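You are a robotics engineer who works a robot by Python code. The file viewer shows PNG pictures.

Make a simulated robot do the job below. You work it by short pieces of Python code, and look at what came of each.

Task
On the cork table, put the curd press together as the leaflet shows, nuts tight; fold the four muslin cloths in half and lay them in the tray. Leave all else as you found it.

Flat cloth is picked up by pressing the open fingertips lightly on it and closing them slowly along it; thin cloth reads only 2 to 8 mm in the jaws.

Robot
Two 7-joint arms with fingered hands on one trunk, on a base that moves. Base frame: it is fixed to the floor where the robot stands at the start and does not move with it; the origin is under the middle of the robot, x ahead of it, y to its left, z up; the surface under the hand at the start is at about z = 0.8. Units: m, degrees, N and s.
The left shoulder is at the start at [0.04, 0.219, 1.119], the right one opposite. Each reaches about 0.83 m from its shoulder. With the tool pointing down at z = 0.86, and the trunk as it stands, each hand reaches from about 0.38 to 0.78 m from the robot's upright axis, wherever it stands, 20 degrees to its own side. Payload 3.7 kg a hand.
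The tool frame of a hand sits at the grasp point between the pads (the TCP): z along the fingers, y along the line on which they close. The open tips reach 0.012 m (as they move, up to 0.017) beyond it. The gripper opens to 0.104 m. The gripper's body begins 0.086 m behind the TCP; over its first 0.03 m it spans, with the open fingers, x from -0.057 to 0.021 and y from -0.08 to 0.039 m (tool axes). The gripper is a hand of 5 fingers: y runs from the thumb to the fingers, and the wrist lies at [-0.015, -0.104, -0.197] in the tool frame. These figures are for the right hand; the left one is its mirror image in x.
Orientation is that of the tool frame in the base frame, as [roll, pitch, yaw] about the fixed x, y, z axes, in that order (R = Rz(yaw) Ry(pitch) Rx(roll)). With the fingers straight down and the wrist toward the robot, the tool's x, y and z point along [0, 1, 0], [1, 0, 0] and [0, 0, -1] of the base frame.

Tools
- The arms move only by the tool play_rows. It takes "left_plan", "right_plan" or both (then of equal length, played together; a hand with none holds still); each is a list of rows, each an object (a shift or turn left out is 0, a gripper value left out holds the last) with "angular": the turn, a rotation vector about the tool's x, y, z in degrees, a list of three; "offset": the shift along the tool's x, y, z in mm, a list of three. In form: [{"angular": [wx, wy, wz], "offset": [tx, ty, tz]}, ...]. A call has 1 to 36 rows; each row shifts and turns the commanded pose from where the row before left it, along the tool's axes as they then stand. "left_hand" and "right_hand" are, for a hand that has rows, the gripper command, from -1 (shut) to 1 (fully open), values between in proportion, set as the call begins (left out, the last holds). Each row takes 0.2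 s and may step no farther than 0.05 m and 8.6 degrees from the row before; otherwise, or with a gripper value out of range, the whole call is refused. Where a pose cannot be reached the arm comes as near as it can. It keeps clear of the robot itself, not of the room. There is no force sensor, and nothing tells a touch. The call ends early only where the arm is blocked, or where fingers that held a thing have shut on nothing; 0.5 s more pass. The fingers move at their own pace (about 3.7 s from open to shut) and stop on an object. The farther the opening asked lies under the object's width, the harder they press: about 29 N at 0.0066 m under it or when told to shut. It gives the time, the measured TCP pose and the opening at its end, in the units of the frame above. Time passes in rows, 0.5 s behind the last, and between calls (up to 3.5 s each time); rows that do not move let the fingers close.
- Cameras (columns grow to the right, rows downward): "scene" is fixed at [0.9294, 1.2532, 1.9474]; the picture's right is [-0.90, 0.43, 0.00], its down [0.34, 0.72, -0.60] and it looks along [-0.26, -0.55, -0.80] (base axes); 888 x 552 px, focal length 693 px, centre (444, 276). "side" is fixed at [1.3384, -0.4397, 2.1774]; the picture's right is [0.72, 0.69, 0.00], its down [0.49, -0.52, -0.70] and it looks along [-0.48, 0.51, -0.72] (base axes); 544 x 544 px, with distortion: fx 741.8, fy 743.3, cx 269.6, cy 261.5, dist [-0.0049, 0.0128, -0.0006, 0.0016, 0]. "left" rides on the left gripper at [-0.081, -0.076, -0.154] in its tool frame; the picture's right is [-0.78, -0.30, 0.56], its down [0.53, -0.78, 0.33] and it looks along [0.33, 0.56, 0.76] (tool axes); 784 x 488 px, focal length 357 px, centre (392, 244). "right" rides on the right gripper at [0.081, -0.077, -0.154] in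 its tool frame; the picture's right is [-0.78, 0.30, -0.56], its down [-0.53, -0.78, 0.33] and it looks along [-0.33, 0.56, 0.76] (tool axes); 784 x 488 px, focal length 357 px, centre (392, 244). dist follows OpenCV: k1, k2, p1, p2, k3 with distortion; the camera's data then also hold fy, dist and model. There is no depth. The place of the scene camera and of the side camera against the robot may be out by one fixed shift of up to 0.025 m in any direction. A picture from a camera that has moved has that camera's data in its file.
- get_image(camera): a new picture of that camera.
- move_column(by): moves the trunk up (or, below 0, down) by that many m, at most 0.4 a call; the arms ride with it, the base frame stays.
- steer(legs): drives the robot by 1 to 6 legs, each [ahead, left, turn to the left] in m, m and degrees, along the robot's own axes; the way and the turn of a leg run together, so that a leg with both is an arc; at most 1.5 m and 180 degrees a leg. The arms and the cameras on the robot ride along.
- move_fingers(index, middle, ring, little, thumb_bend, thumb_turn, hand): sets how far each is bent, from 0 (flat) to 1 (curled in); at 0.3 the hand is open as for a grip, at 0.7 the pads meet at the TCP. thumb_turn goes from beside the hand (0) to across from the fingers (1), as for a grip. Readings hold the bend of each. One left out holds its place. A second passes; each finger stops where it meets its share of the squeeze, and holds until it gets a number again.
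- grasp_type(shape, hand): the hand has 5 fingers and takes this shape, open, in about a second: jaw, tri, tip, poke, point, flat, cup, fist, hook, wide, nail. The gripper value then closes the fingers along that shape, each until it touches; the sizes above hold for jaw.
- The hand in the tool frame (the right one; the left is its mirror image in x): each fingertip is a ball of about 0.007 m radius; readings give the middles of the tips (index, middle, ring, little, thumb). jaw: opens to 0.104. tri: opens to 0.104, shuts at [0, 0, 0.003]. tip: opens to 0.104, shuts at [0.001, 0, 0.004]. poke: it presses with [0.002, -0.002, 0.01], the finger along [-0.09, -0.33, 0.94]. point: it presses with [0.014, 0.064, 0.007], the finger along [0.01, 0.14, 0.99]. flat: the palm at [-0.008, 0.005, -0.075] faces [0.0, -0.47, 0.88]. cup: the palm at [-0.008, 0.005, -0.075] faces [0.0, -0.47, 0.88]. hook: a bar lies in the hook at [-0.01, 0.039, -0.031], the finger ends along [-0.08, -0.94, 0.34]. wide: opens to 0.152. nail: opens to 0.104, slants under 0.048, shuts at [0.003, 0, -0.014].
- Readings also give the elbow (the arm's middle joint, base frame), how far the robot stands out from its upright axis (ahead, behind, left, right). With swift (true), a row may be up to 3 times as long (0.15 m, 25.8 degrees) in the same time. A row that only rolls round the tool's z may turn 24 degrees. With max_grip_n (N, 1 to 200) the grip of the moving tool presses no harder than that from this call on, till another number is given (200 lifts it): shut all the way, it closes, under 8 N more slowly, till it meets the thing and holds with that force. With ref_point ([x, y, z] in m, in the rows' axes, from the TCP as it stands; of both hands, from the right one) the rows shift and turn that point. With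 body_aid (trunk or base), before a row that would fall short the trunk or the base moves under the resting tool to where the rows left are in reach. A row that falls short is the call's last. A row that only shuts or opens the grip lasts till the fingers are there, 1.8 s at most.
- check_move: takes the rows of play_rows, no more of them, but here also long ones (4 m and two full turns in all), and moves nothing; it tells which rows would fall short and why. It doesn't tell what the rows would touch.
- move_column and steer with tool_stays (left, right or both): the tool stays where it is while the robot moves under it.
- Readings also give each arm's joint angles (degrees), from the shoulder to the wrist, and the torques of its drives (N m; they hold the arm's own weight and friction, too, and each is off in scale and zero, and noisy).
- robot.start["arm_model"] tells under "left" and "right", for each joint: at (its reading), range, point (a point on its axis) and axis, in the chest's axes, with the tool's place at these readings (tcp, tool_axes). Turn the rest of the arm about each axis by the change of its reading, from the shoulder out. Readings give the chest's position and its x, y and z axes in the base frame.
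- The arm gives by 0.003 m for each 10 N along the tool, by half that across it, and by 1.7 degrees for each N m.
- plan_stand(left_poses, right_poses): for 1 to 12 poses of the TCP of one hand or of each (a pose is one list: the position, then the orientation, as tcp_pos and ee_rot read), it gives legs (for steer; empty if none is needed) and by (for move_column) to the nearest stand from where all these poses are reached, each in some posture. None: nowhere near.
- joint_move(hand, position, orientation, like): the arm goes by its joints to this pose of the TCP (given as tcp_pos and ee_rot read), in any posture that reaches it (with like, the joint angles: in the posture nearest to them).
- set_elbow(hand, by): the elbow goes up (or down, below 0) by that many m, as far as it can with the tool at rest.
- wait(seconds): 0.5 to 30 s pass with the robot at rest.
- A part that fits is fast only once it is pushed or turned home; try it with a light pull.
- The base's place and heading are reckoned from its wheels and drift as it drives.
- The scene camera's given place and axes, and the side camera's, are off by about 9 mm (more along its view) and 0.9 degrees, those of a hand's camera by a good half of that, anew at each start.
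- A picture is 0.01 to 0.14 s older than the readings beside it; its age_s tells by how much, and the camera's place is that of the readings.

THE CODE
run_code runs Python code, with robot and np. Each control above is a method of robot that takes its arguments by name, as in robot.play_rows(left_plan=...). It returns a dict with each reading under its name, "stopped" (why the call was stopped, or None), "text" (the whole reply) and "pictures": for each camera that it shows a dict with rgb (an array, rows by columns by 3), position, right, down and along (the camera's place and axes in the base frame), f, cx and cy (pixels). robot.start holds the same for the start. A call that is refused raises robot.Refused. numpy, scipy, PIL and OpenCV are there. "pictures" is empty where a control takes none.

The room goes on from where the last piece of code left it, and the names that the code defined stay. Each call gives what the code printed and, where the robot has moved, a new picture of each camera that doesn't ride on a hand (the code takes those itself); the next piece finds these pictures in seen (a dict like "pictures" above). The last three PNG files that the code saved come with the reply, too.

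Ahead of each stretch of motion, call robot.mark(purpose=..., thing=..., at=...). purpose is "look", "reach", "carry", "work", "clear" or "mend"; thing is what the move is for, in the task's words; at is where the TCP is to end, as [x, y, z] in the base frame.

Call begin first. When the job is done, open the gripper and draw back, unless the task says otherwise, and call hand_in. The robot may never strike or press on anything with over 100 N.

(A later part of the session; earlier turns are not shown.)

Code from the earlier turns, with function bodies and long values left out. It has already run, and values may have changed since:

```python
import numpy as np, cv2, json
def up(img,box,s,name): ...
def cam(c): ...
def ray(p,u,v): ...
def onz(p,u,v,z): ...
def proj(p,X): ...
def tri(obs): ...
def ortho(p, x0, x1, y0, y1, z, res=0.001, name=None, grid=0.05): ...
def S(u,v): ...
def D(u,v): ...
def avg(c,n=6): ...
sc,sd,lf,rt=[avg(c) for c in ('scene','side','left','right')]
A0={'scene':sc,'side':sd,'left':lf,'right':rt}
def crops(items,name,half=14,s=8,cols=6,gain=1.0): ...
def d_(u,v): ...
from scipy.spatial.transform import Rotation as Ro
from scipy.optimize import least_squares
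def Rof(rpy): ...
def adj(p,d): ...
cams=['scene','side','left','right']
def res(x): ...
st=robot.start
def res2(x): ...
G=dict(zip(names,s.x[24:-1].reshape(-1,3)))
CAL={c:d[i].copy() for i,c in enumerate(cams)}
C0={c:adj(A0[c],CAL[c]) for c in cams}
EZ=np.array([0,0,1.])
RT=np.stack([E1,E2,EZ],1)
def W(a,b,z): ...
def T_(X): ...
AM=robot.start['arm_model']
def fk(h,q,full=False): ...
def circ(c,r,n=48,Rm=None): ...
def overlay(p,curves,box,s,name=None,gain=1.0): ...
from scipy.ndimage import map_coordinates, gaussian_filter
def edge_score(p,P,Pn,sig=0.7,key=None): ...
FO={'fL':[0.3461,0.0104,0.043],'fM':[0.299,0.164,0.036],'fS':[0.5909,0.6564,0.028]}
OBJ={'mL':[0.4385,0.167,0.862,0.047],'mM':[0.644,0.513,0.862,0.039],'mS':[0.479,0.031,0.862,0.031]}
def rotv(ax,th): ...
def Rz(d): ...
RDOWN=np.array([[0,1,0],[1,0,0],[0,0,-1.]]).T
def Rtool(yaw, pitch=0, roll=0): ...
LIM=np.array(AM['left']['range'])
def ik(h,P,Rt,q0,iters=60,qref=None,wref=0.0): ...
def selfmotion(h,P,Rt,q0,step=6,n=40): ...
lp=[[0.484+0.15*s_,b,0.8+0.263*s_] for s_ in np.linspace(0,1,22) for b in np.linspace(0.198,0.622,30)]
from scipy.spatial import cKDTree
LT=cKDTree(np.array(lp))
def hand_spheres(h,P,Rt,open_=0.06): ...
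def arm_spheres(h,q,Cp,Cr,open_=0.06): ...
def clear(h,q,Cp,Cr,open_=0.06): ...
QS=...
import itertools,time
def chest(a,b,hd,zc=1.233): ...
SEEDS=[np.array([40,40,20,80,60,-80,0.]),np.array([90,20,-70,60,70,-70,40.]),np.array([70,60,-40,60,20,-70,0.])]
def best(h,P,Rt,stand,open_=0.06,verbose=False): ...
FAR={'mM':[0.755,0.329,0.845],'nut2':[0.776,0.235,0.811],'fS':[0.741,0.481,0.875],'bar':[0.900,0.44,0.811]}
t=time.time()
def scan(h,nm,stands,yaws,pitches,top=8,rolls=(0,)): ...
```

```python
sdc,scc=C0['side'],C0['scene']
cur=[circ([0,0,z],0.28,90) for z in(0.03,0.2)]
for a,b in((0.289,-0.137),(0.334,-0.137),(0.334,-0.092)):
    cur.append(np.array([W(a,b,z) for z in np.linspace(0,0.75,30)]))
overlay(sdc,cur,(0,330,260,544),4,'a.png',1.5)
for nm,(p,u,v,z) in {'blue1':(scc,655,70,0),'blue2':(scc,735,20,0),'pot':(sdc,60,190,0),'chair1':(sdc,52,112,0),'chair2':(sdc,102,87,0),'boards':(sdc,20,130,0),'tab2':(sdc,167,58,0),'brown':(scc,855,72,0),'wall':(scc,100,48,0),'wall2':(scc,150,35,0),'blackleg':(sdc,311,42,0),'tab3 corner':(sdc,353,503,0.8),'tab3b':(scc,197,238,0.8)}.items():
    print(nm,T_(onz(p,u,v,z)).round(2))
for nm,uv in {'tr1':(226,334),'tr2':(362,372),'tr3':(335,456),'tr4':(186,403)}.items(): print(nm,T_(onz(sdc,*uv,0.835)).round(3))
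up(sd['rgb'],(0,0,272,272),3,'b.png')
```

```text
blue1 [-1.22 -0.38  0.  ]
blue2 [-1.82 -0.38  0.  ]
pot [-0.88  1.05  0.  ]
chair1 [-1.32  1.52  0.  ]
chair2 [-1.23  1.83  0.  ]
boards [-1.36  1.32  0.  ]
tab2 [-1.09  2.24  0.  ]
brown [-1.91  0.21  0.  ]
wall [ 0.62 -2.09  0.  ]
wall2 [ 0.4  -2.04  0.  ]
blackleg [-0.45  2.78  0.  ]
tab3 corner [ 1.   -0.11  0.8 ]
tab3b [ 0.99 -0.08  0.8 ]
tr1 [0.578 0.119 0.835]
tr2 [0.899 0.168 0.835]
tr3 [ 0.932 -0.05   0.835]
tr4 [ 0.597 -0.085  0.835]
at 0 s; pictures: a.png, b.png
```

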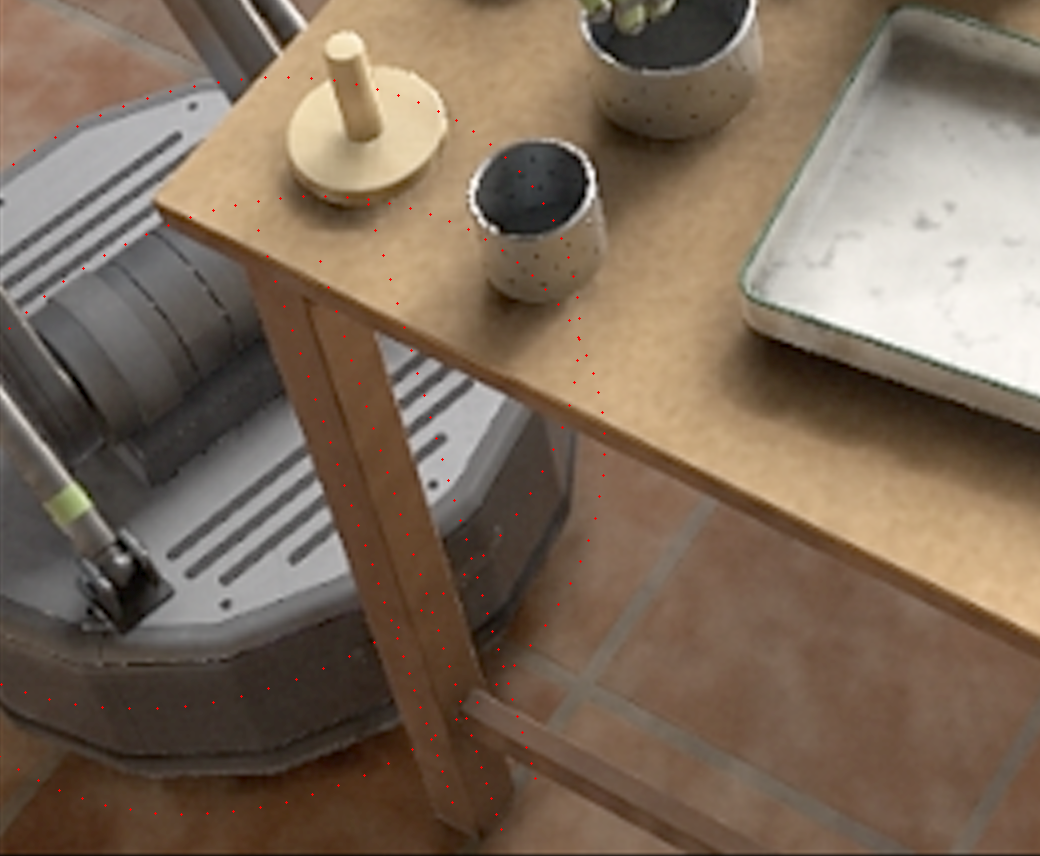

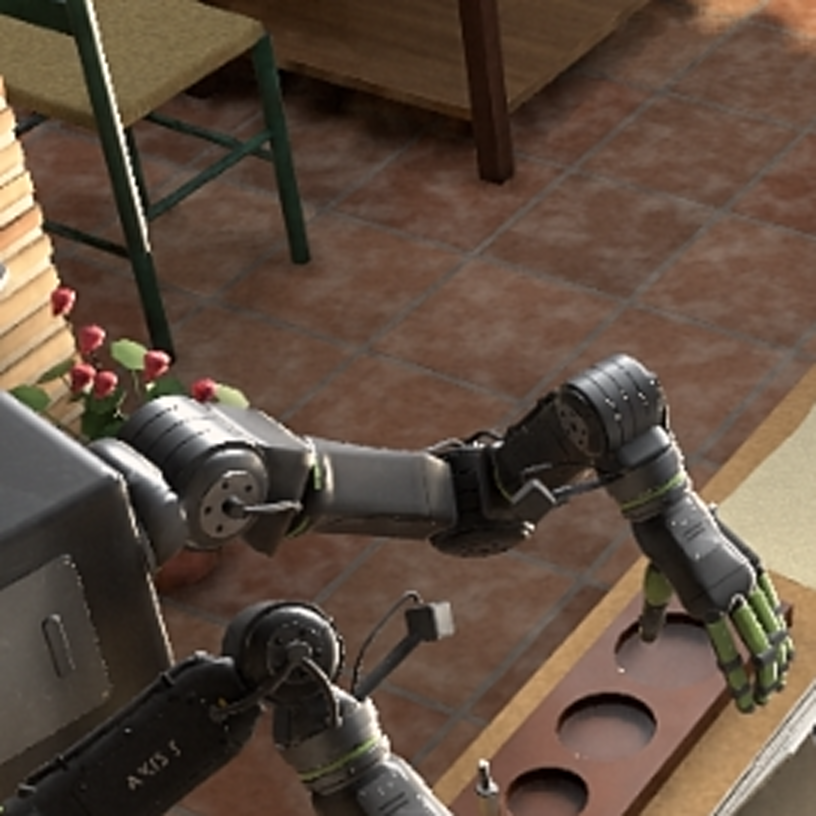

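```python
from scipy.spatial.transform import Slerp
FIX={'R':RT.T.copy(),'t':np.zeros(3)}   # told -> table
def tab(P,Rm=None):
    X=FIX['R']@np.array(P)+FIX['t']; return X if Rm is None else (X,FIX['R']@Rm)
def told(P,Rm=None):
    X=FIX['R'].T@(np.array(P)-FIX['t']); return X if Rm is None else (X,FIX['R'].T@Rm)
RD=dict(robot.start); CMD={}; LOG=[]
def meas(h): return np.array(RD[h+'_tcp_pos']),Rof(RD[h+'_ee_rot'])
def now(h): return tab(*meas(h))
def sync(hs=('left','right')):
    for h in hs: CMD[h]=meas(h)
sync()
def ypr(Rm):
    e=Ro.from_matrix(Rm@RDOWN.T).as_euler('ZYX',degrees=True); return np.array([e[0],-e[1],e[2]])
def show(hs=('left','right')):
    if RD.get('stopped'): print('STOPPED',RD['stopped'])
    for h in hs:
        P,Rm=now(h); Pc,Rc=tab(*CMD[h])
        print(h,P.round(4),ypr(Rm).round(1),'err mm',((P-Pc)*1000).round(1),'w',RD[h+'_grip_width'],'q',RD[h+'_joint angles'],'elb',tab(RD[h+'_elbow']).round(3))
    b=RD['robot x, y, heading']; print('base',tab([b[0],b[1],0])[:2].round(3),round(b[2]+np.degrees(np.arctan2(FIX['R'][1,0],FIX['R'][0,0])),1),'chest z',RD['chest position'][2],'t',RD['clock'])
def upd(r):
    RD.update({k:v for k,v in r.items() if k!='pictures'}); LOG.append({k:v for k,v in r.items() if k!='pictures'}); return r
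def dense(P0,R0,wps,blend=0.06):
    Ps=[np.array(P0)]+[np.array(w[0],float) for w in wps]; Rs=[R0]
    for w in wps: Rs.append(Rs[-1] if w[1] is None else w[1])
    L=[max(np.linalg.norm(Ps[i+1]-Ps[i]),0.3*np.linalg.norm(Ro.from_matrix(Rs[i+1]@Rs[i].T).as_rotvec()),1e-6) for i in range(len(wps))]
    S=np.r_[0,np.cumsum(L)]; sl=Slerp(S,Ro.from_matrix(np.array(Rs))); Ps=np.array(Ps)
    s=np.linspace(0,S[-1],400); w=np.minimum(blend,np.minimum(s,S[-1]-s)*0.8)
    ss=np.clip(s[:,None]+w[:,None]*np.linspace(-1,1,15)[None],0,S[-1])
    P=np.stack([np.interp(ss,S,Ps[:,i]).mean(1) for i in range(3)],1)
    Q=sl(ss.ravel()).as_quat().reshape(400,15,4); Q*=np.sign((Q*Q[:,7:8]).sum(-1,keepdims=True)); Q=Q.mean(1)
    return P,Ro.from_quat(Q)
def plan(goals,v=0.04,wv=7.5,blend=0.06,n=None,pre=0,post=0):
    D_={};need=1
    for h,wps in goals.items():
        P,Rr=dense(*CMD[h],[told(np.array(w[0],float),w[1]) if w[1] is not None else (told(w[0]),None) for w in wps],blend)
        c=np.maximum(np.linalg.norm(np.diff(P,axis=0),axis=1)/v,np.degrees((Rr[1:]*Rr[:-1].inv()).magnitude())/wv)+1e-9
        C=np.r_[0,np.cumsum(c)];D_[h]=(P,Rr,C);need=max(need,C[-1])
    N=n or int(np.ceil(need+(2 if need>2.5 else 0.5 if need>1 else 0)))
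    vv=np.ones(N)
    if N>=5: vv[[0,-1]]=0.33;vv[[1,-2]]=0.7
    elif N>=3: vv[[0,-1]]=0.75
    f=np.cumsum(vv)/vv.sum(); out={}
    for h,(P,Rr,C) in D_.items():
        s=np.minimum(f*C[-1],C[-1]); Pk=np.stack([np.interp(s,C,P[:,i]) for i in range(3)],1); Rk=Slerp(C,Rr)(s).as_matrix()
        out[h]=[CMD[h]]*pre+list(zip(Pk,Rk))+[(Pk[-1],Rk[-1])]*post
    return out
def torows(h,poses):
    P,Rm=CMD[h];rows=[]
    for p,r in poses:
        rows.append({'offset':[float(x) for x in (Rm.T@(p-P)*1000).round(3)],'angular':[float(x) for x in np.degrees(Ro.from_matrix(Rm.T@r).as_rotvec()).round(4)]}); P,Rm=p,r
    return rows
def play(pl,grip=None,quiet=False,**kw):
    N=len(next(iter(pl.values())))
    for i in range(0,N,36):
        a={h+'_plan':torows(h,p[i:i+36]) for h,p in pl.items()}
        for h,g in (grip or {}).items(): a[h+'_hand']=float(g)
        r=upd(robot.play_rows(**a,**kw))
        for h,p in pl.items(): CMD[h]=p[i:i+36][-1]
        if r['stopped']:
            print(r['text'][:600]); sync(pl.keys()); break
    if not quiet: show(pl.keys())
    return r
def check(pl):
    return robot.check_move(**{h+'_plan':torows(h,p[:36]) for h,p in pl.items()})['text']
def chestnow():
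    Cr=np.array(RD['chest axes']).T; u,_,vt=np.linalg.svd(Cr); return tab(RD['chest position'],u@vt)
def simq(h,poses,q0=None,ch=None):
    Cp,Cr=ch or chestnow(); q=np.array(RD[h+'_joint angles'] if q0 is None else q0,float); out=[]
    for p,r in poses:
        p,r=tab(p,r); q,e=ik(h,Cr.T@(p-Cp),Cr.T@r,q); out.append((q,e,clear(h,q,Cp,Cr),Cp+Cr@fk(h,q,True)[2][3]))
    return out
def rep(pl):
    for h,p in pl.items():
        o=simq(h,p); print(h,len(p),'rows; max ik err',round(max(x[1] for x in o),4),'min leaflet clr',round(min(x[2] for x in o),3),'q end',o[-1][0].round(0),'elbow end',o[-1][3].round(2),'min margin',round(min(min((x[0]-LIM[:,0]).min(),(LIM[:,1]-x[0]).min()) for x in o)))
    print(check(pl)[:500])
def mark(purpose,thing,at): robot.mark(purpose=purpose,thing=thing,at=[round(float(x),3) for x in told(at)])
PICS=[]
def look(c,n=3):
    raw=avg(c,n); p=adj(raw,CAL[c])
    if c in('scene','side'): Rm,t=RT.T,np.zeros(3)
    else: Rm,t=FIX['R'],FIX['t']
    p['position']=Rm@p['position']+t
    for k in('right','down','along'): p[k]=Rm@p[k]
    p['raw']=raw;p['cam']=c;p['fix']=(FIX['R'].copy(),FIX['t'].copy());p['rd']=dict(RD);p['id']=len(PICS);PICS.append(p)
    return p
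def save(p,name,s=1.5,gain=1.2,curves=(),box=None):
    H,W_=p['rgb'].shape[:2]; return overlay(p,curves,box or (0,0,W_,H),s,name,gain)
for c in cams: look(c,6)
mark('reach','small mould',now('right')[0])
r=upd(robot.move_column(by=0.11,tool_stays='right')); sync(); print(r['text'][:300]); show()
pl_=look('left'); save(pl_,'a.png',1.6)
```

```text
clock: 2.4
left_tcp_pos: [0.36, 0.4616, 1.0648]
left_ee_rot: [179.7, 0.2, 90.2]
left_grip_width: 0.1037
left_shape: jaw
left_bend: [0.3, 0.3, 0.3, 0.3, 0.3, 0.97]
left_fingertips: [[-0.0064, 0.0581, 0.0032], [0.0106, 0.0589, 0.004], [0.028, 0.0592, 0.0005], [0.0432, 0.0566, -0.0188], [0.0001, -0.058
left [0.4672 0.3527 1.0648] [-14.8   0.3  -0.2] err mm [0. 0. 0.] w 0.1037 q [-2.8, 54.3, 41.4, 121.6, 64.8, -99.7, 5.8] elb [0.17  0.457 1.054]
right [ 0.5012 -0.046   1.0437] [-15.1   0.1  -0.3] err mm [0. 0. 0.] w 0.1037 q [89.1, 4.3, -86.6, 92.2, 52.1, -91.6, 86.2] elb [ 0.288 -0.308  1.225]
base [-0.003 -0.001] -14.8 chest z 1.2283 t 2.4
at 2 s; pictures: scene, side, a.png
```

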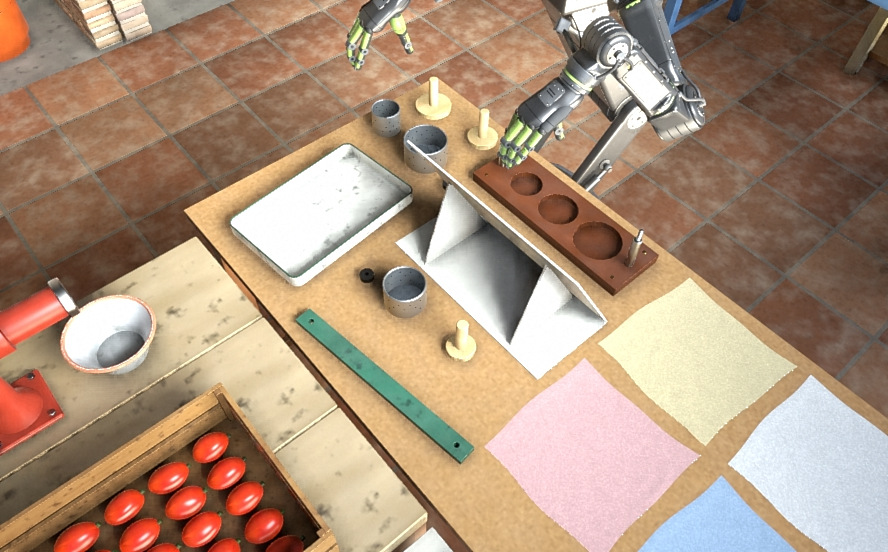

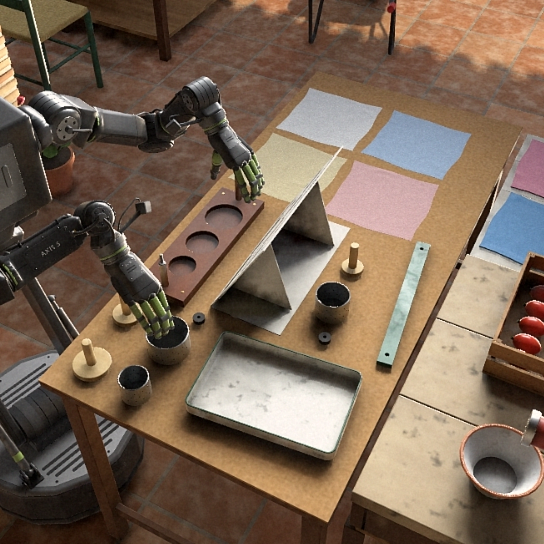

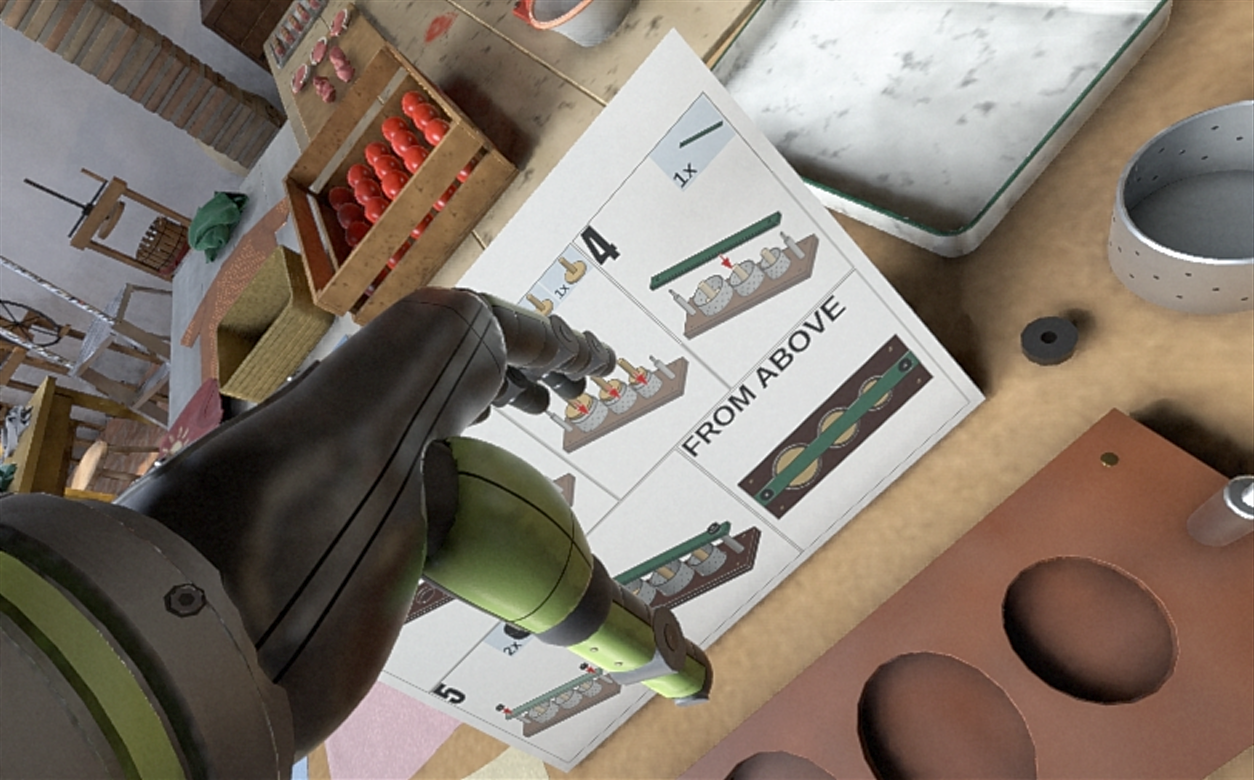

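```python
mark('reach','small mould',[0.471,-0.094,0.90])
upd(robot.grasp_type(shape='tri',hand='right')); print(RD['right_fingertips'],RD['right_bend'])
pl=plan({'right':[([0.471,-0.094,0.905],Rtool(0))]}); rep(pl)
play(pl)
p=look('right')
MO={k:np.r_[T_([v[0],v[1],v[2]]),v[3]] for k,v in OBJ.items()}
def tipc(h):
    P,Rm=now(h); return P+np.array(RD[h+'_fingertips'])@Rm.T
cur=[circ(MO['mS'][:3],MO['mS'][3]),circ([*MO['mS'][:2],0.8],MO['mS'][3]),tipc('right')]
save(p,'a.png',1.6,curves=cur)
```

```text
[[0.0081, 0.0578, 0.0029], [-0.009, 0.059, 0.0043], [-0.0259, -0.0071, -0.0488], [-0.0376, -0.0094, -0.0554], [0.0, -0.0587, 0.0026]] [0.31, 0.3, 0.92, 0.93, 0.3, 0.97]
right 6 rows; max ik err 0.0 min leaflet clr 0.25 q end [ 77.  18. -98. 101.  38. -71.  80.] elbow end [ 0.25 -0.37  1.15] min margin 25
every row is in reach
right fingertips at the last pose, as now bent (base frame): [[0.532, 0.053, 0.904], [0.538, 0.037, 0.903], [0.478, 0.004, 0.957], [0.479, -0.008, 0.963], [0.421, 0.015, 0.905]]
right [ 0.4701 -0.0941  0.907 ] [-0.1  0.3  0.2] err mm [-0.9 -0.1  2. ] w 0.1022 q [76.1, 18.4, -97.2, 102.1, 37.4, -71.6, 79.7] elb [ 0.249 -0.377  1.152]
base [-0.003 -0.001] -14.8 chest z 1.2283 t 5.7
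at 6 s; pictures: scene, side, a.png
```

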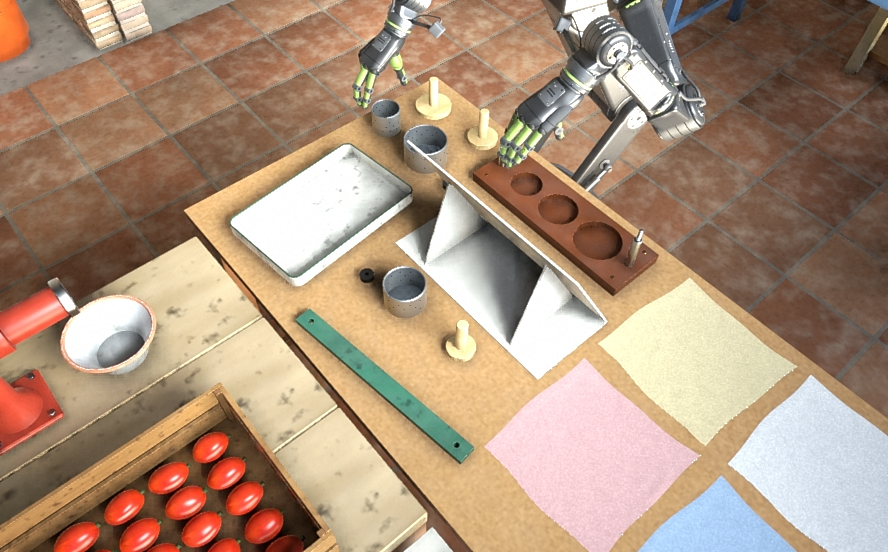

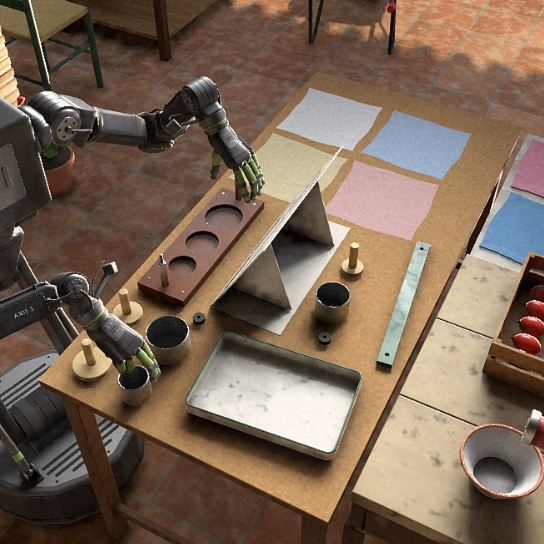

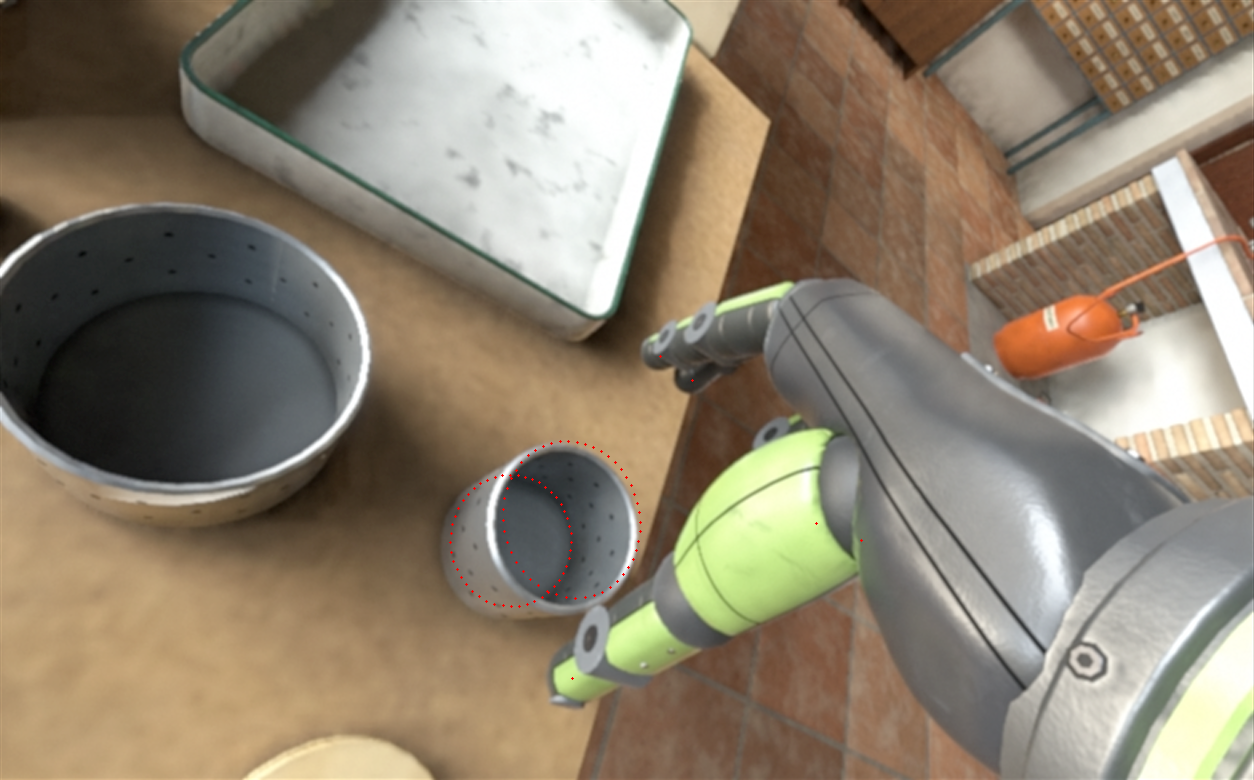

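```python
def gray(p,sig=0.6):
    k='_y%s'%sig
    if k not in p: p[k]=gaussian_filter(np.sqrt(p['rgb'].astype(float).mean(2)+4)*16,sig)
    return p[k]
def rgbf(p,sig=0.6):
    k='_c%s'%sig
    if k not in p: p[k]=np.stack([gaussian_filter(np.sqrt(p['rgb'][...,i].astype(float)+4)*16,sig) for i in range(3)])
    return p[k]
def findedges(p,P,Pn,rng,sign,thr=3):
    uv=proj(p,P);tg=proj(p,Pn)-uv; n=tg/(np.linalg.norm(tg,axis=1,keepdims=True)+1e-12)
    H,W_=p['rgb'].shape[:2]; s=np.arange(-rng-1,rng+1.01,0.25); Q=uv[:,None]+n[:,None]*s[None,:,None]
    if sign==0:
        v=np.stack([map_coordinates(g,[Q[...,1],Q[...,0]],order=1,mode='nearest') for g in rgbf(p)]); gr=np.linalg.norm(v[:,:,8:]-v[:,:,:-8],axis=0)/2/1.7
    else:
        v=map_coordinates(gray(p),[Q[...,1],Q[...,0]],order=1,mode='nearest'); gr=sign*(v[:,8:]-v[:,:-8])/2
    s2=s[4:-4]; i=np.argmax(gr*np.exp(-(s2/(1.5*rng))**2),1); m=gr[np.arange(len(i)),i]
    wgt=np.maximum(gr-0.6*m[:,None],0)*(abs(s2[None]-s2[i][:,None])<1.6); o=(wgt*s2).sum(1)/(wgt.sum(1)+1e-9)
    ok=(m>thr)&(i>0)&(i<len(s2)-1)&(uv[:,0]>2)&(uv[:,0]<W_-3)&(uv[:,1]>2)&(uv[:,1]<H-3)&((P-p['position'])@p['along']>0.02)
    return uv+n*o[:,None],ok
def circpts(c,r,t,Rm=None):
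    P=np.stack([r*np.cos(t),r*np.sin(t),0*t],1)
    return (P if Rm is None else P@Rm.T)+np.array(c)
def circ_edges(p,c,r,rng,sign,arc=(0,360),n=90,Rm=None,thr=3):
    t=np.radians(np.linspace(arc[0],arc[1],n,endpoint=False)); P=circpts(c,r,t,Rm)
    uv=proj(p,P); tg=proj(p,circpts(c,r,t+1e-3,Rm))-uv; ou=proj(p,circpts(c,r*1.01,t,Rm))-uv
    nn=np.stack([tg[:,1],-tg[:,0]],1); nn*=np.sign((nn*ou).sum(1))[:,None]; nn/=np.linalg.norm(nn,axis=1,keepdims=True)
    dep=(P-p['position'])@p['along']
    Pn=P+(nn[:,:1]*p['right']+nn[:,1:]*p['down'])*dep[:,None]/p['f']
    e,ok=findedges(p,P,Pn,rng,sign,thr); return e[ok]
def rays(p,e):
    if 'dist' in p: return np.array([ray(p,*q)[1] for q in e])
    return (e[:,:1]-p['cx'])/p['f']*p['right']+(e[:,1:]-p['cy'])/p['f']*p['down']+p['along']
def circ_res(p,e,c,r,nrm=EZ):
    d=rays(p,e); s=((np.array(c)-p['position'])@nrm)/(d@nrm); X=p['position']+d*s[:,None]
    return (np.linalg.norm(X-c,axis=1)-r)
def fitcirc(ps,c,r,free='xyr',sign=0,rngs=(7,3,2),arc=(0,360),thr=3,pr=True):
    x=np.r_[c,r].astype(float); idx=['xyzr'.index(k) for k in free]
    if not isinstance(ps,list): ps=[ps]
    for rng in rngs:
        E=[circ_edges(p,x[:3],x[3],rng,sign,arc,thr=thr) for p in ps]
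        def f(y):
            z=x.copy();z[idx]=y/1000; return np.concatenate([circ_res(p,e,z[:3],z[3]) for p,e in zip(ps,E) if len(e)])*1000
        s=least_squares(f,x[idx]*1000,loss='cauchy',f_scale=0.3); x[idx]=s.x/1000
    rr=f(s.x)
    if pr: print('  fit',x.round(4),'n',len(rr),'inl',(abs(rr)<0.5).sum(),'med',np.median(abs(rr)).round(2))
    return x
p0=PICS[3];p1=p
for nm,r_ in(('mS',0.028),('mL',0.044)):
    c=MO[nm][:3]+([-0.002,0.002,0] if nm=='mS' else 0)
    print(nm); a=fitcirc(p0,c,r_,sign=1); b=fitcirc(p1,c,r_,sign=1); x=fitcirc([p0,p1],b[:3],b[3],'xyzr',sign=1,rngs=(4,2,2)); globals()[nm+'fit']=x
cur=[circ(x[:3],x[3]) for x in(mSfit,mLfit)]+[circ([*x[:2],0.8],x[3]+0.003) for x in(mSfit,mLfit)]
save(p1,'a.png',2.8,curves=cur,box=(0,100,460,470))
def toolpose(p):
    raw=p['raw'];h=p['cam']; Rc=np.stack([raw['right'],raw['down'],raw['along']],1)
    Rm=Rc@MOUNT[h][1].T; P=raw['position']-Rm@MOUNT[h][0]; Rf,tf=p['fix']; return Rf@P+tf,Rf@Rm
MOUNT={}
for h in('left','right'):
    raw=A0[h];Rm=Rof(st[h+'_ee_rot']); MOUNT[h]=(Rm.T@(raw['position']-st[h+'_tcp_pos']),Rm.T@np.stack([raw['right'],raw['down'],raw['along']],1)); print(MOUNT[h])
P,Rm=toolpose(p1);print(P.round(4),ypr(Rm).round(2))
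```

```text
mS
  fit [ 0.4693 -0.0915  0.862   0.0301] n 86 inl 79 med 0.15
  fit [ 0.4658 -0.0915  0.862   0.03  ] n 90 inl 90 med 0.1
  fit [ 0.4698 -0.0957  0.8519  0.0314] n 174 inl 143 med 0.22
mL
  fit [0.4643 0.0471 0.862  0.0462] n 89 inl 85 med 0.14
  fit [0.46   0.0463 0.862  0.0463] n 73 inl 57 med 0.23
  fit [0.4637 0.0473 0.8535 0.0474] n 162 inl 111 med 0.31
(array([-0.08173257, -0.07577469, -0.15319032]), array([[-0.77581672,  0.5345425 ,  0.33534386],
       [-0.29555549, -0.77730353,  0.55538455],
       [ 0.55750514,  0.33164909,  0.7610117 ]]))
(array([ 0.08102064, -0.07734624, -0.15479727]), array([[-0.77730032, -0.53405859, -0.33267825],
       [ 0.29614437, -0.77690288,  0.55562206],
       [-0.55510735,  0.33339105,  0.76199644]]))
[ 0.4702 -0.0938  0.907 ] [-0.06  0.31  0.14]
at 6 s; pictures: a.png
```

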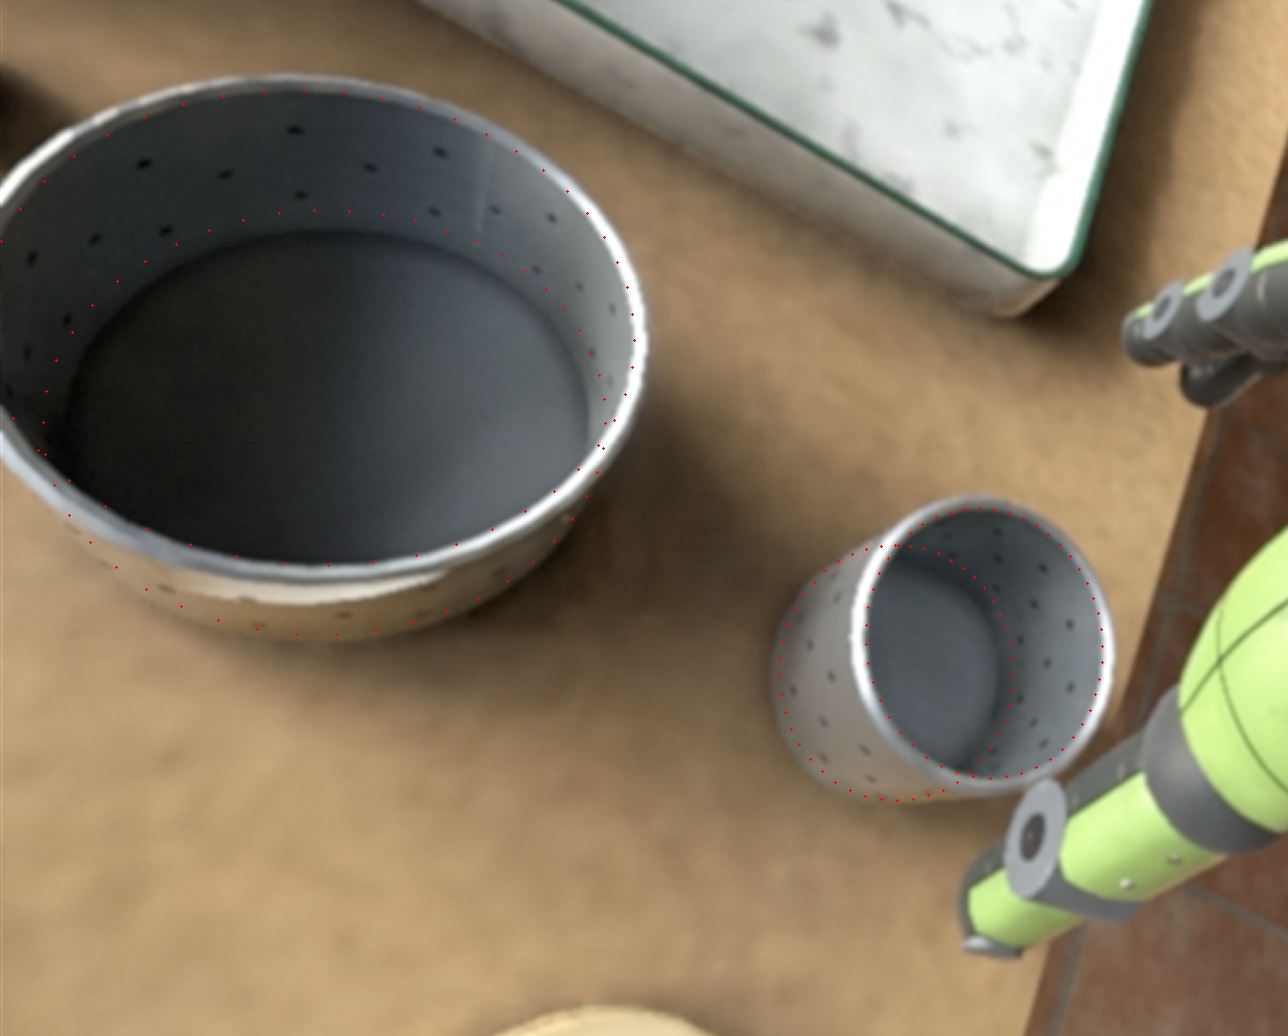

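```python
def g_(w,full=0.104): return float(np.clip(2*w/full-1,-1,1))
def hold(hs,n=1): return {h:[CMD[h]]*n for h in ([hs] if isinstance(hs,str) else hs)}
mark('reach','small mould',[0.466,-0.091,0.843])
play(plan({'right':[([0.466,-0.091,0.843],Rtool(0))]},v=0.025),grip={'right':g_(0.088)})
play(hold('right',1),grip={'right':-1},max_grip_n=15)
print(RD['right_fingertips'],RD['right_bend'])
p=look('right'); x=fitcirc(p,[0.466,-0.0915,0.862],0.03,sign=1); print(toolpose(p)[0])
save(p,'a.png',1.6,curves=[circ(x[:3],x[3]),tipc('right')])
```

```text
right [ 0.4653 -0.0915  0.8445] [-0.   0.1  0.1] err mm [-0.7 -0.5  1.5] w 0.0835 q [70.0, 16.7, -101.2, 96.8, 30.3, -66.7, 82.2] elb [ 0.242 -0.367  1.12 ]
base [-0.003 -0.001] -14.8 chest z 1.2287 t 6.7
clock: 11.3
left_tcp_pos: [0.3602, 0.4615, 1.0653]
left_ee_rot: [179.7, 0.2, 90.1]
left_grip_width: 0.1037
left_shape: jaw
left_bend: [0.3, 0.3, 0.3, 0.3, 0.3, 0.97]
left_fingertips: [[-0.0064, 0.0581, 0.0032], [0.0106, 0.0589, 0.004], [0.028, 0.0592, 0.0005], [0.0432, 0.0566, -0.0188], [0.0001, -0.0581, 0.0022]]
left_joint angles: [-2.8, 54.4, 41.4, 121.5, 64.9, -99.7, 5.8]
left_joint torques: [5.05, 10.47, 5.33, 2.37, 0.04, 0.8, 0.07]
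left_elbow: [0.0459, 0.485, 1.0549]
right_tcp_pos: [0.4733, 0.032, 0.8448]
right_ee_rot: [179.9, -0.1, 105.0]
right_grip_width: 0.0
right_shape: tri
right_bend
STOPPED stopped in row 1 (right hand): the held thing left the tool; the commanded pose is now the measured one
right [ 0.4655 -0.0916  0.8448] [-0.   0.1  0.1] err mm [0. 0. 0.] w 0.0 q [70.0, 16.7, -101.1, 96.9, 30.3, -66.8, 82.3] elb [ 0.242 -0.367  1.12 ]
base [-0.003 -0.001] -14.8 chest z 1.2287 t 11.3
[[0.0086, 0.0187, 0.0044], [-0.0086, 0.0037, 0.0036], [-0.0251, -0.007, -0.0559], [-0.0365, -0.008, -0.0617], [0.0, -0.0053, 0.0037]] [0.62, 0.71, 0.95, 0.96, 0.7, 1.0]
  fit [ 0.4679 -0.0919  0.862   0.0294] n 17 inl 8 med 0.52
[ 0.46549669 -0.09145702  0.84507639]
at 12 s; pictures: scene, side, a.png
```

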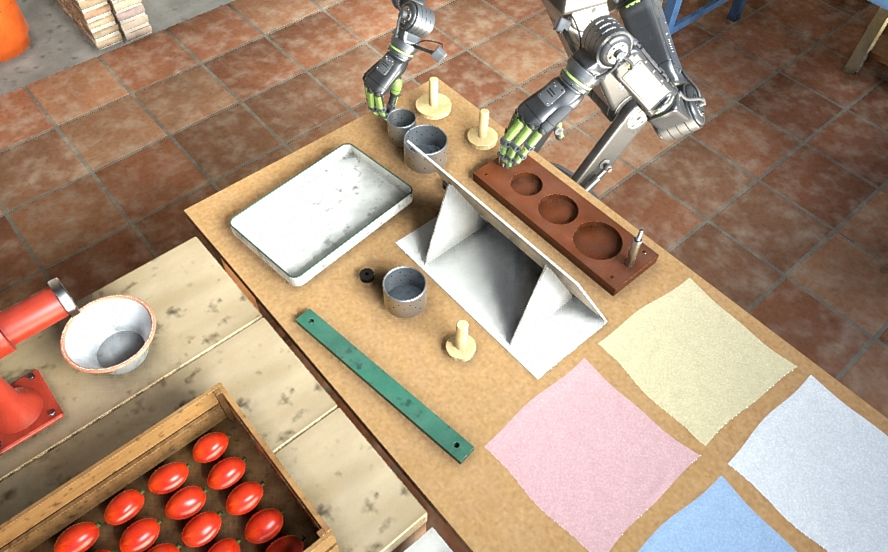

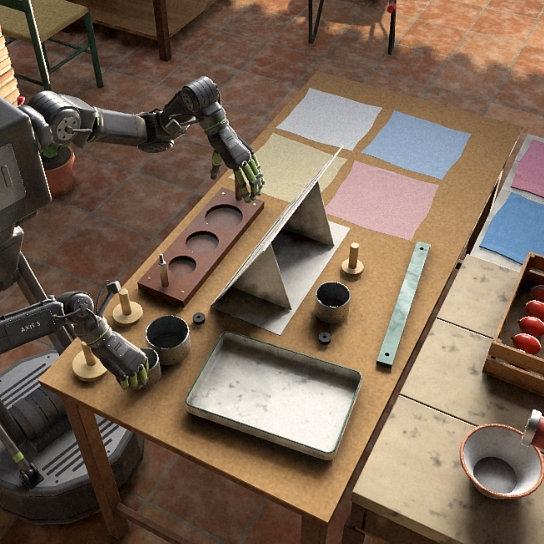

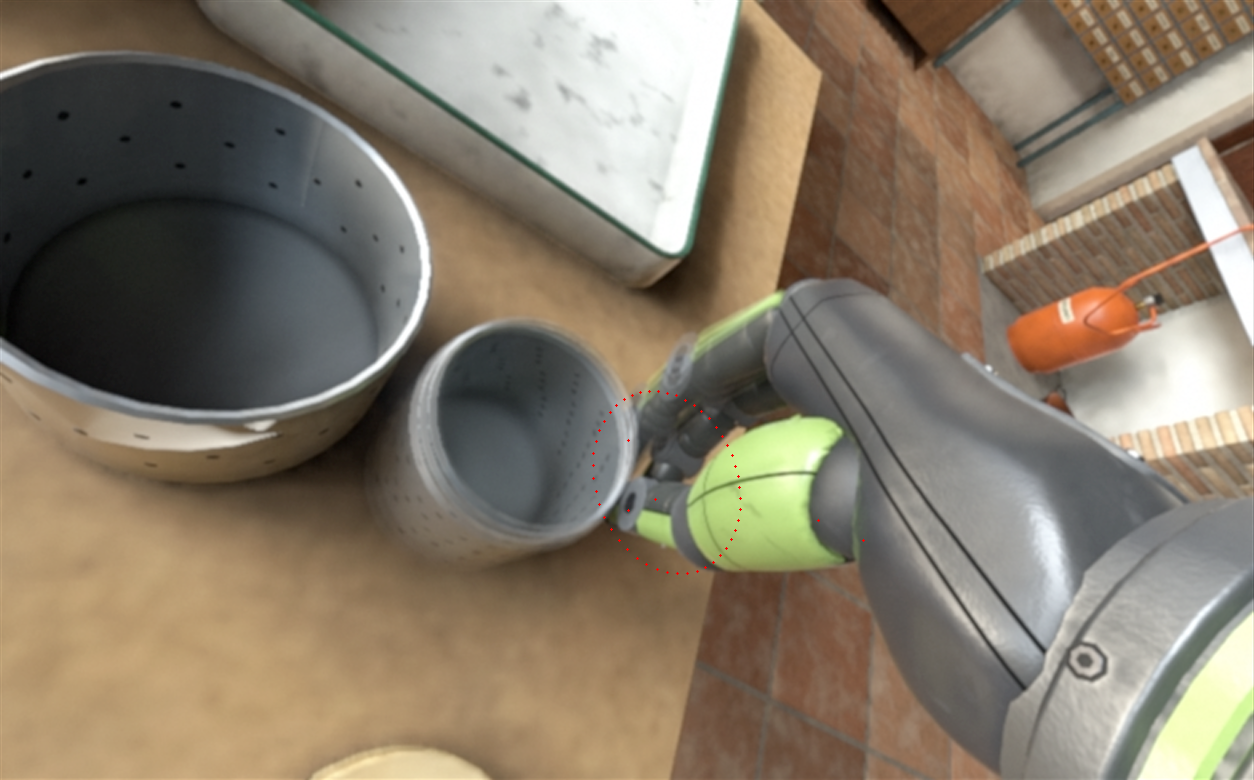

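```python
p=look('right',2); 
x=fitcirc(p,[0.466,-0.045,0.862],0.03,sign=1,rngs=(25,10,3,2)); print(toolpose(p)[0])
x2=fitcirc(p,[0.46,0.046,0.862],0.046,sign=1,rngs=(7,3,2))
save(p,'a.png',3.2,curves=[circ(x[:3],x[3]),circ([*x[:2],0.8],0.033),circ(x2[:3],x2[3]),tipc('right')],box=(180,130,600,420),gain=1.4)
print(LOG[-2]['right_fingertips'], LOG[-1]['text'][-900:])
```

```text
fit [ 0.4558 -0.0427  0.862   0.03  ] n 90 inl 80 med 0.17
[ 0.46549669 -0.09145702  0.84507639]
  fit [0.4591 0.0445 0.862  0.0451] n 71 inl 71 med 0.07
[[0.0093, 0.0437, 0.0049], [-0.0088, 0.0455, 0.0041], [-0.0247, -0.0062, -0.0569], [-0.036, -0.0082, -0.0622], [0.0003, -0.0417, 0.0052]] ]
right_tcp_pos: [0.4733, 0.032, 0.8448]
right_ee_rot: [179.9, -0.1, 105.0]
right_grip_width: 0.0
right_shape: tri
right_bend: [0.62, 0.71, 0.95, 0.96, 0.7, 1.0]
right_fingertips: [[0.0086, 0.0187, 0.0044], [-0.0086, 0.0037, 0.0036], [-0.0251, -0.007, -0.0559], [-0.0365, -0.008, -0.0617], [0.0, -0.0053, 0.0037]]
right_joint angles: [70.0, 16.7, -101.1, 96.9, 30.3, -66.8, 82.3]
right_joint torques: [13.78, -0.78, 6.65, 1.86, -0.58, 0.16, 0.03]
right_elbow: [0.3291, -0.2921, 1.1201]
right joints allow a turn about the tool's z of: [120.0, -50.0]
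trunk travel left (down, up): [-0.466, 0.005]
robot x, y, heading: [-0.0027, -0.0015, 0.2]
stands out: [0.52, 0.29, 0.56, 0.35]
chest position: [0.0022, 0.0022, 1.2287]
chest axes: [[1.0, 0.0, -0.0018], [0.0, 1.0, -0.0019], [0.0018, 0.0019, 1.0]]
stopped in row 1 (right hand): the held thing left the tool; the commanded pose is now the measured one
at 12 s; pictures: a.png
```

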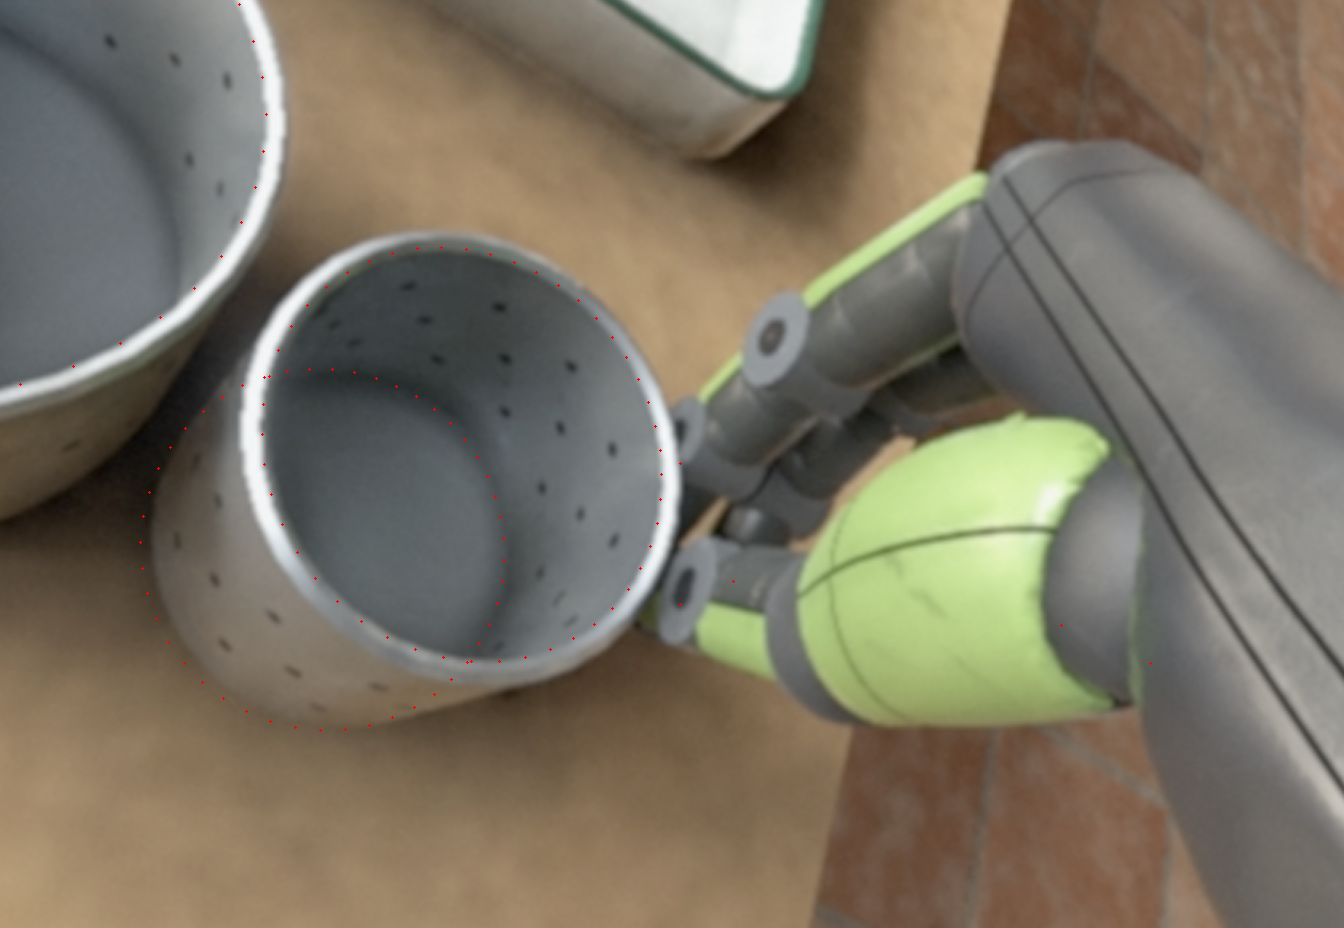

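```python
for l in LOG[-3:]: print(l['clock'],l['right_grip_width'],l['right_bend'],l['right_fingertips'],l['right_joint torques'])
print(LOG[-2]['text'][-400:])
q=look('scene',4); save(q,'a.png',7,box=(350,40,470,180),gain=1.0)
q=look('side',4); save(q,'b.png',7,box=(70,290,210,410),gain=1.5)
```

```text
5.7 0.1022 [0.31, 0.3, 0.95, 0.96, 0.3, 0.97] [[0.0088, 0.0584, 0.0031], [-0.009, 0.059, 0.0043], [-0.0253, -0.0073, -0.0548], [-0.0361, -0.008, -0.0611], [0.0005, -0.0595, 0.0028]] [14.6, -0.11, 7.17, 1.37, -0.66, 0.07, 0.01]
6.7 0.0835 [0.41, 0.4, 0.96, 0.97, 0.37, 0.99] [[0.0093, 0.0437, 0.0049], [-0.0088, 0.0455, 0.0041], [-0.0247, -0.0062, -0.0569], [-0.036, -0.0082, -0.0622], [0.0003, -0.0417, 0.0052]] [13.31, 0.25, 6.59, 2.11, -0.72, 0.18, 0.01]
11.3 0.0 [0.62, 0.71, 0.95, 0.96, 0.7, 1.0] [[0.0086, 0.0187, 0.0044], [-0.0086, 0.0037, 0.0036], [-0.0251, -0.007, -0.0559], [-0.0365, -0.008, -0.0617], [0.0, -0.0053, 0.0037]] [13.78, -0.78, 6.65, 1.86, -0.58, 0.16, 0.03]
rques: [13.31, 0.25, 6.59, 2.11, -0.72, 0.18, 0.01]
right_elbow: [0.3291, -0.2921, 1.1201]
right joints allow a turn about the tool's z of: [120.0, -50.0]
trunk travel left (down, up): [-0.466, 0.005]
robot x, y, heading: [-0.0027, -0.0015, 0.2]
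stands out: [0.55, 0.29, 0.56, 0.35]
chest position: [0.002, 0.0021, 1.2287]
chest axes: [[1.0, 0.0, -0.0017], [0.0, 1.0, -0.0018], [0.0017, 0.0018, 1.0]]
at 12 s; pictures: a.png, b.png
```

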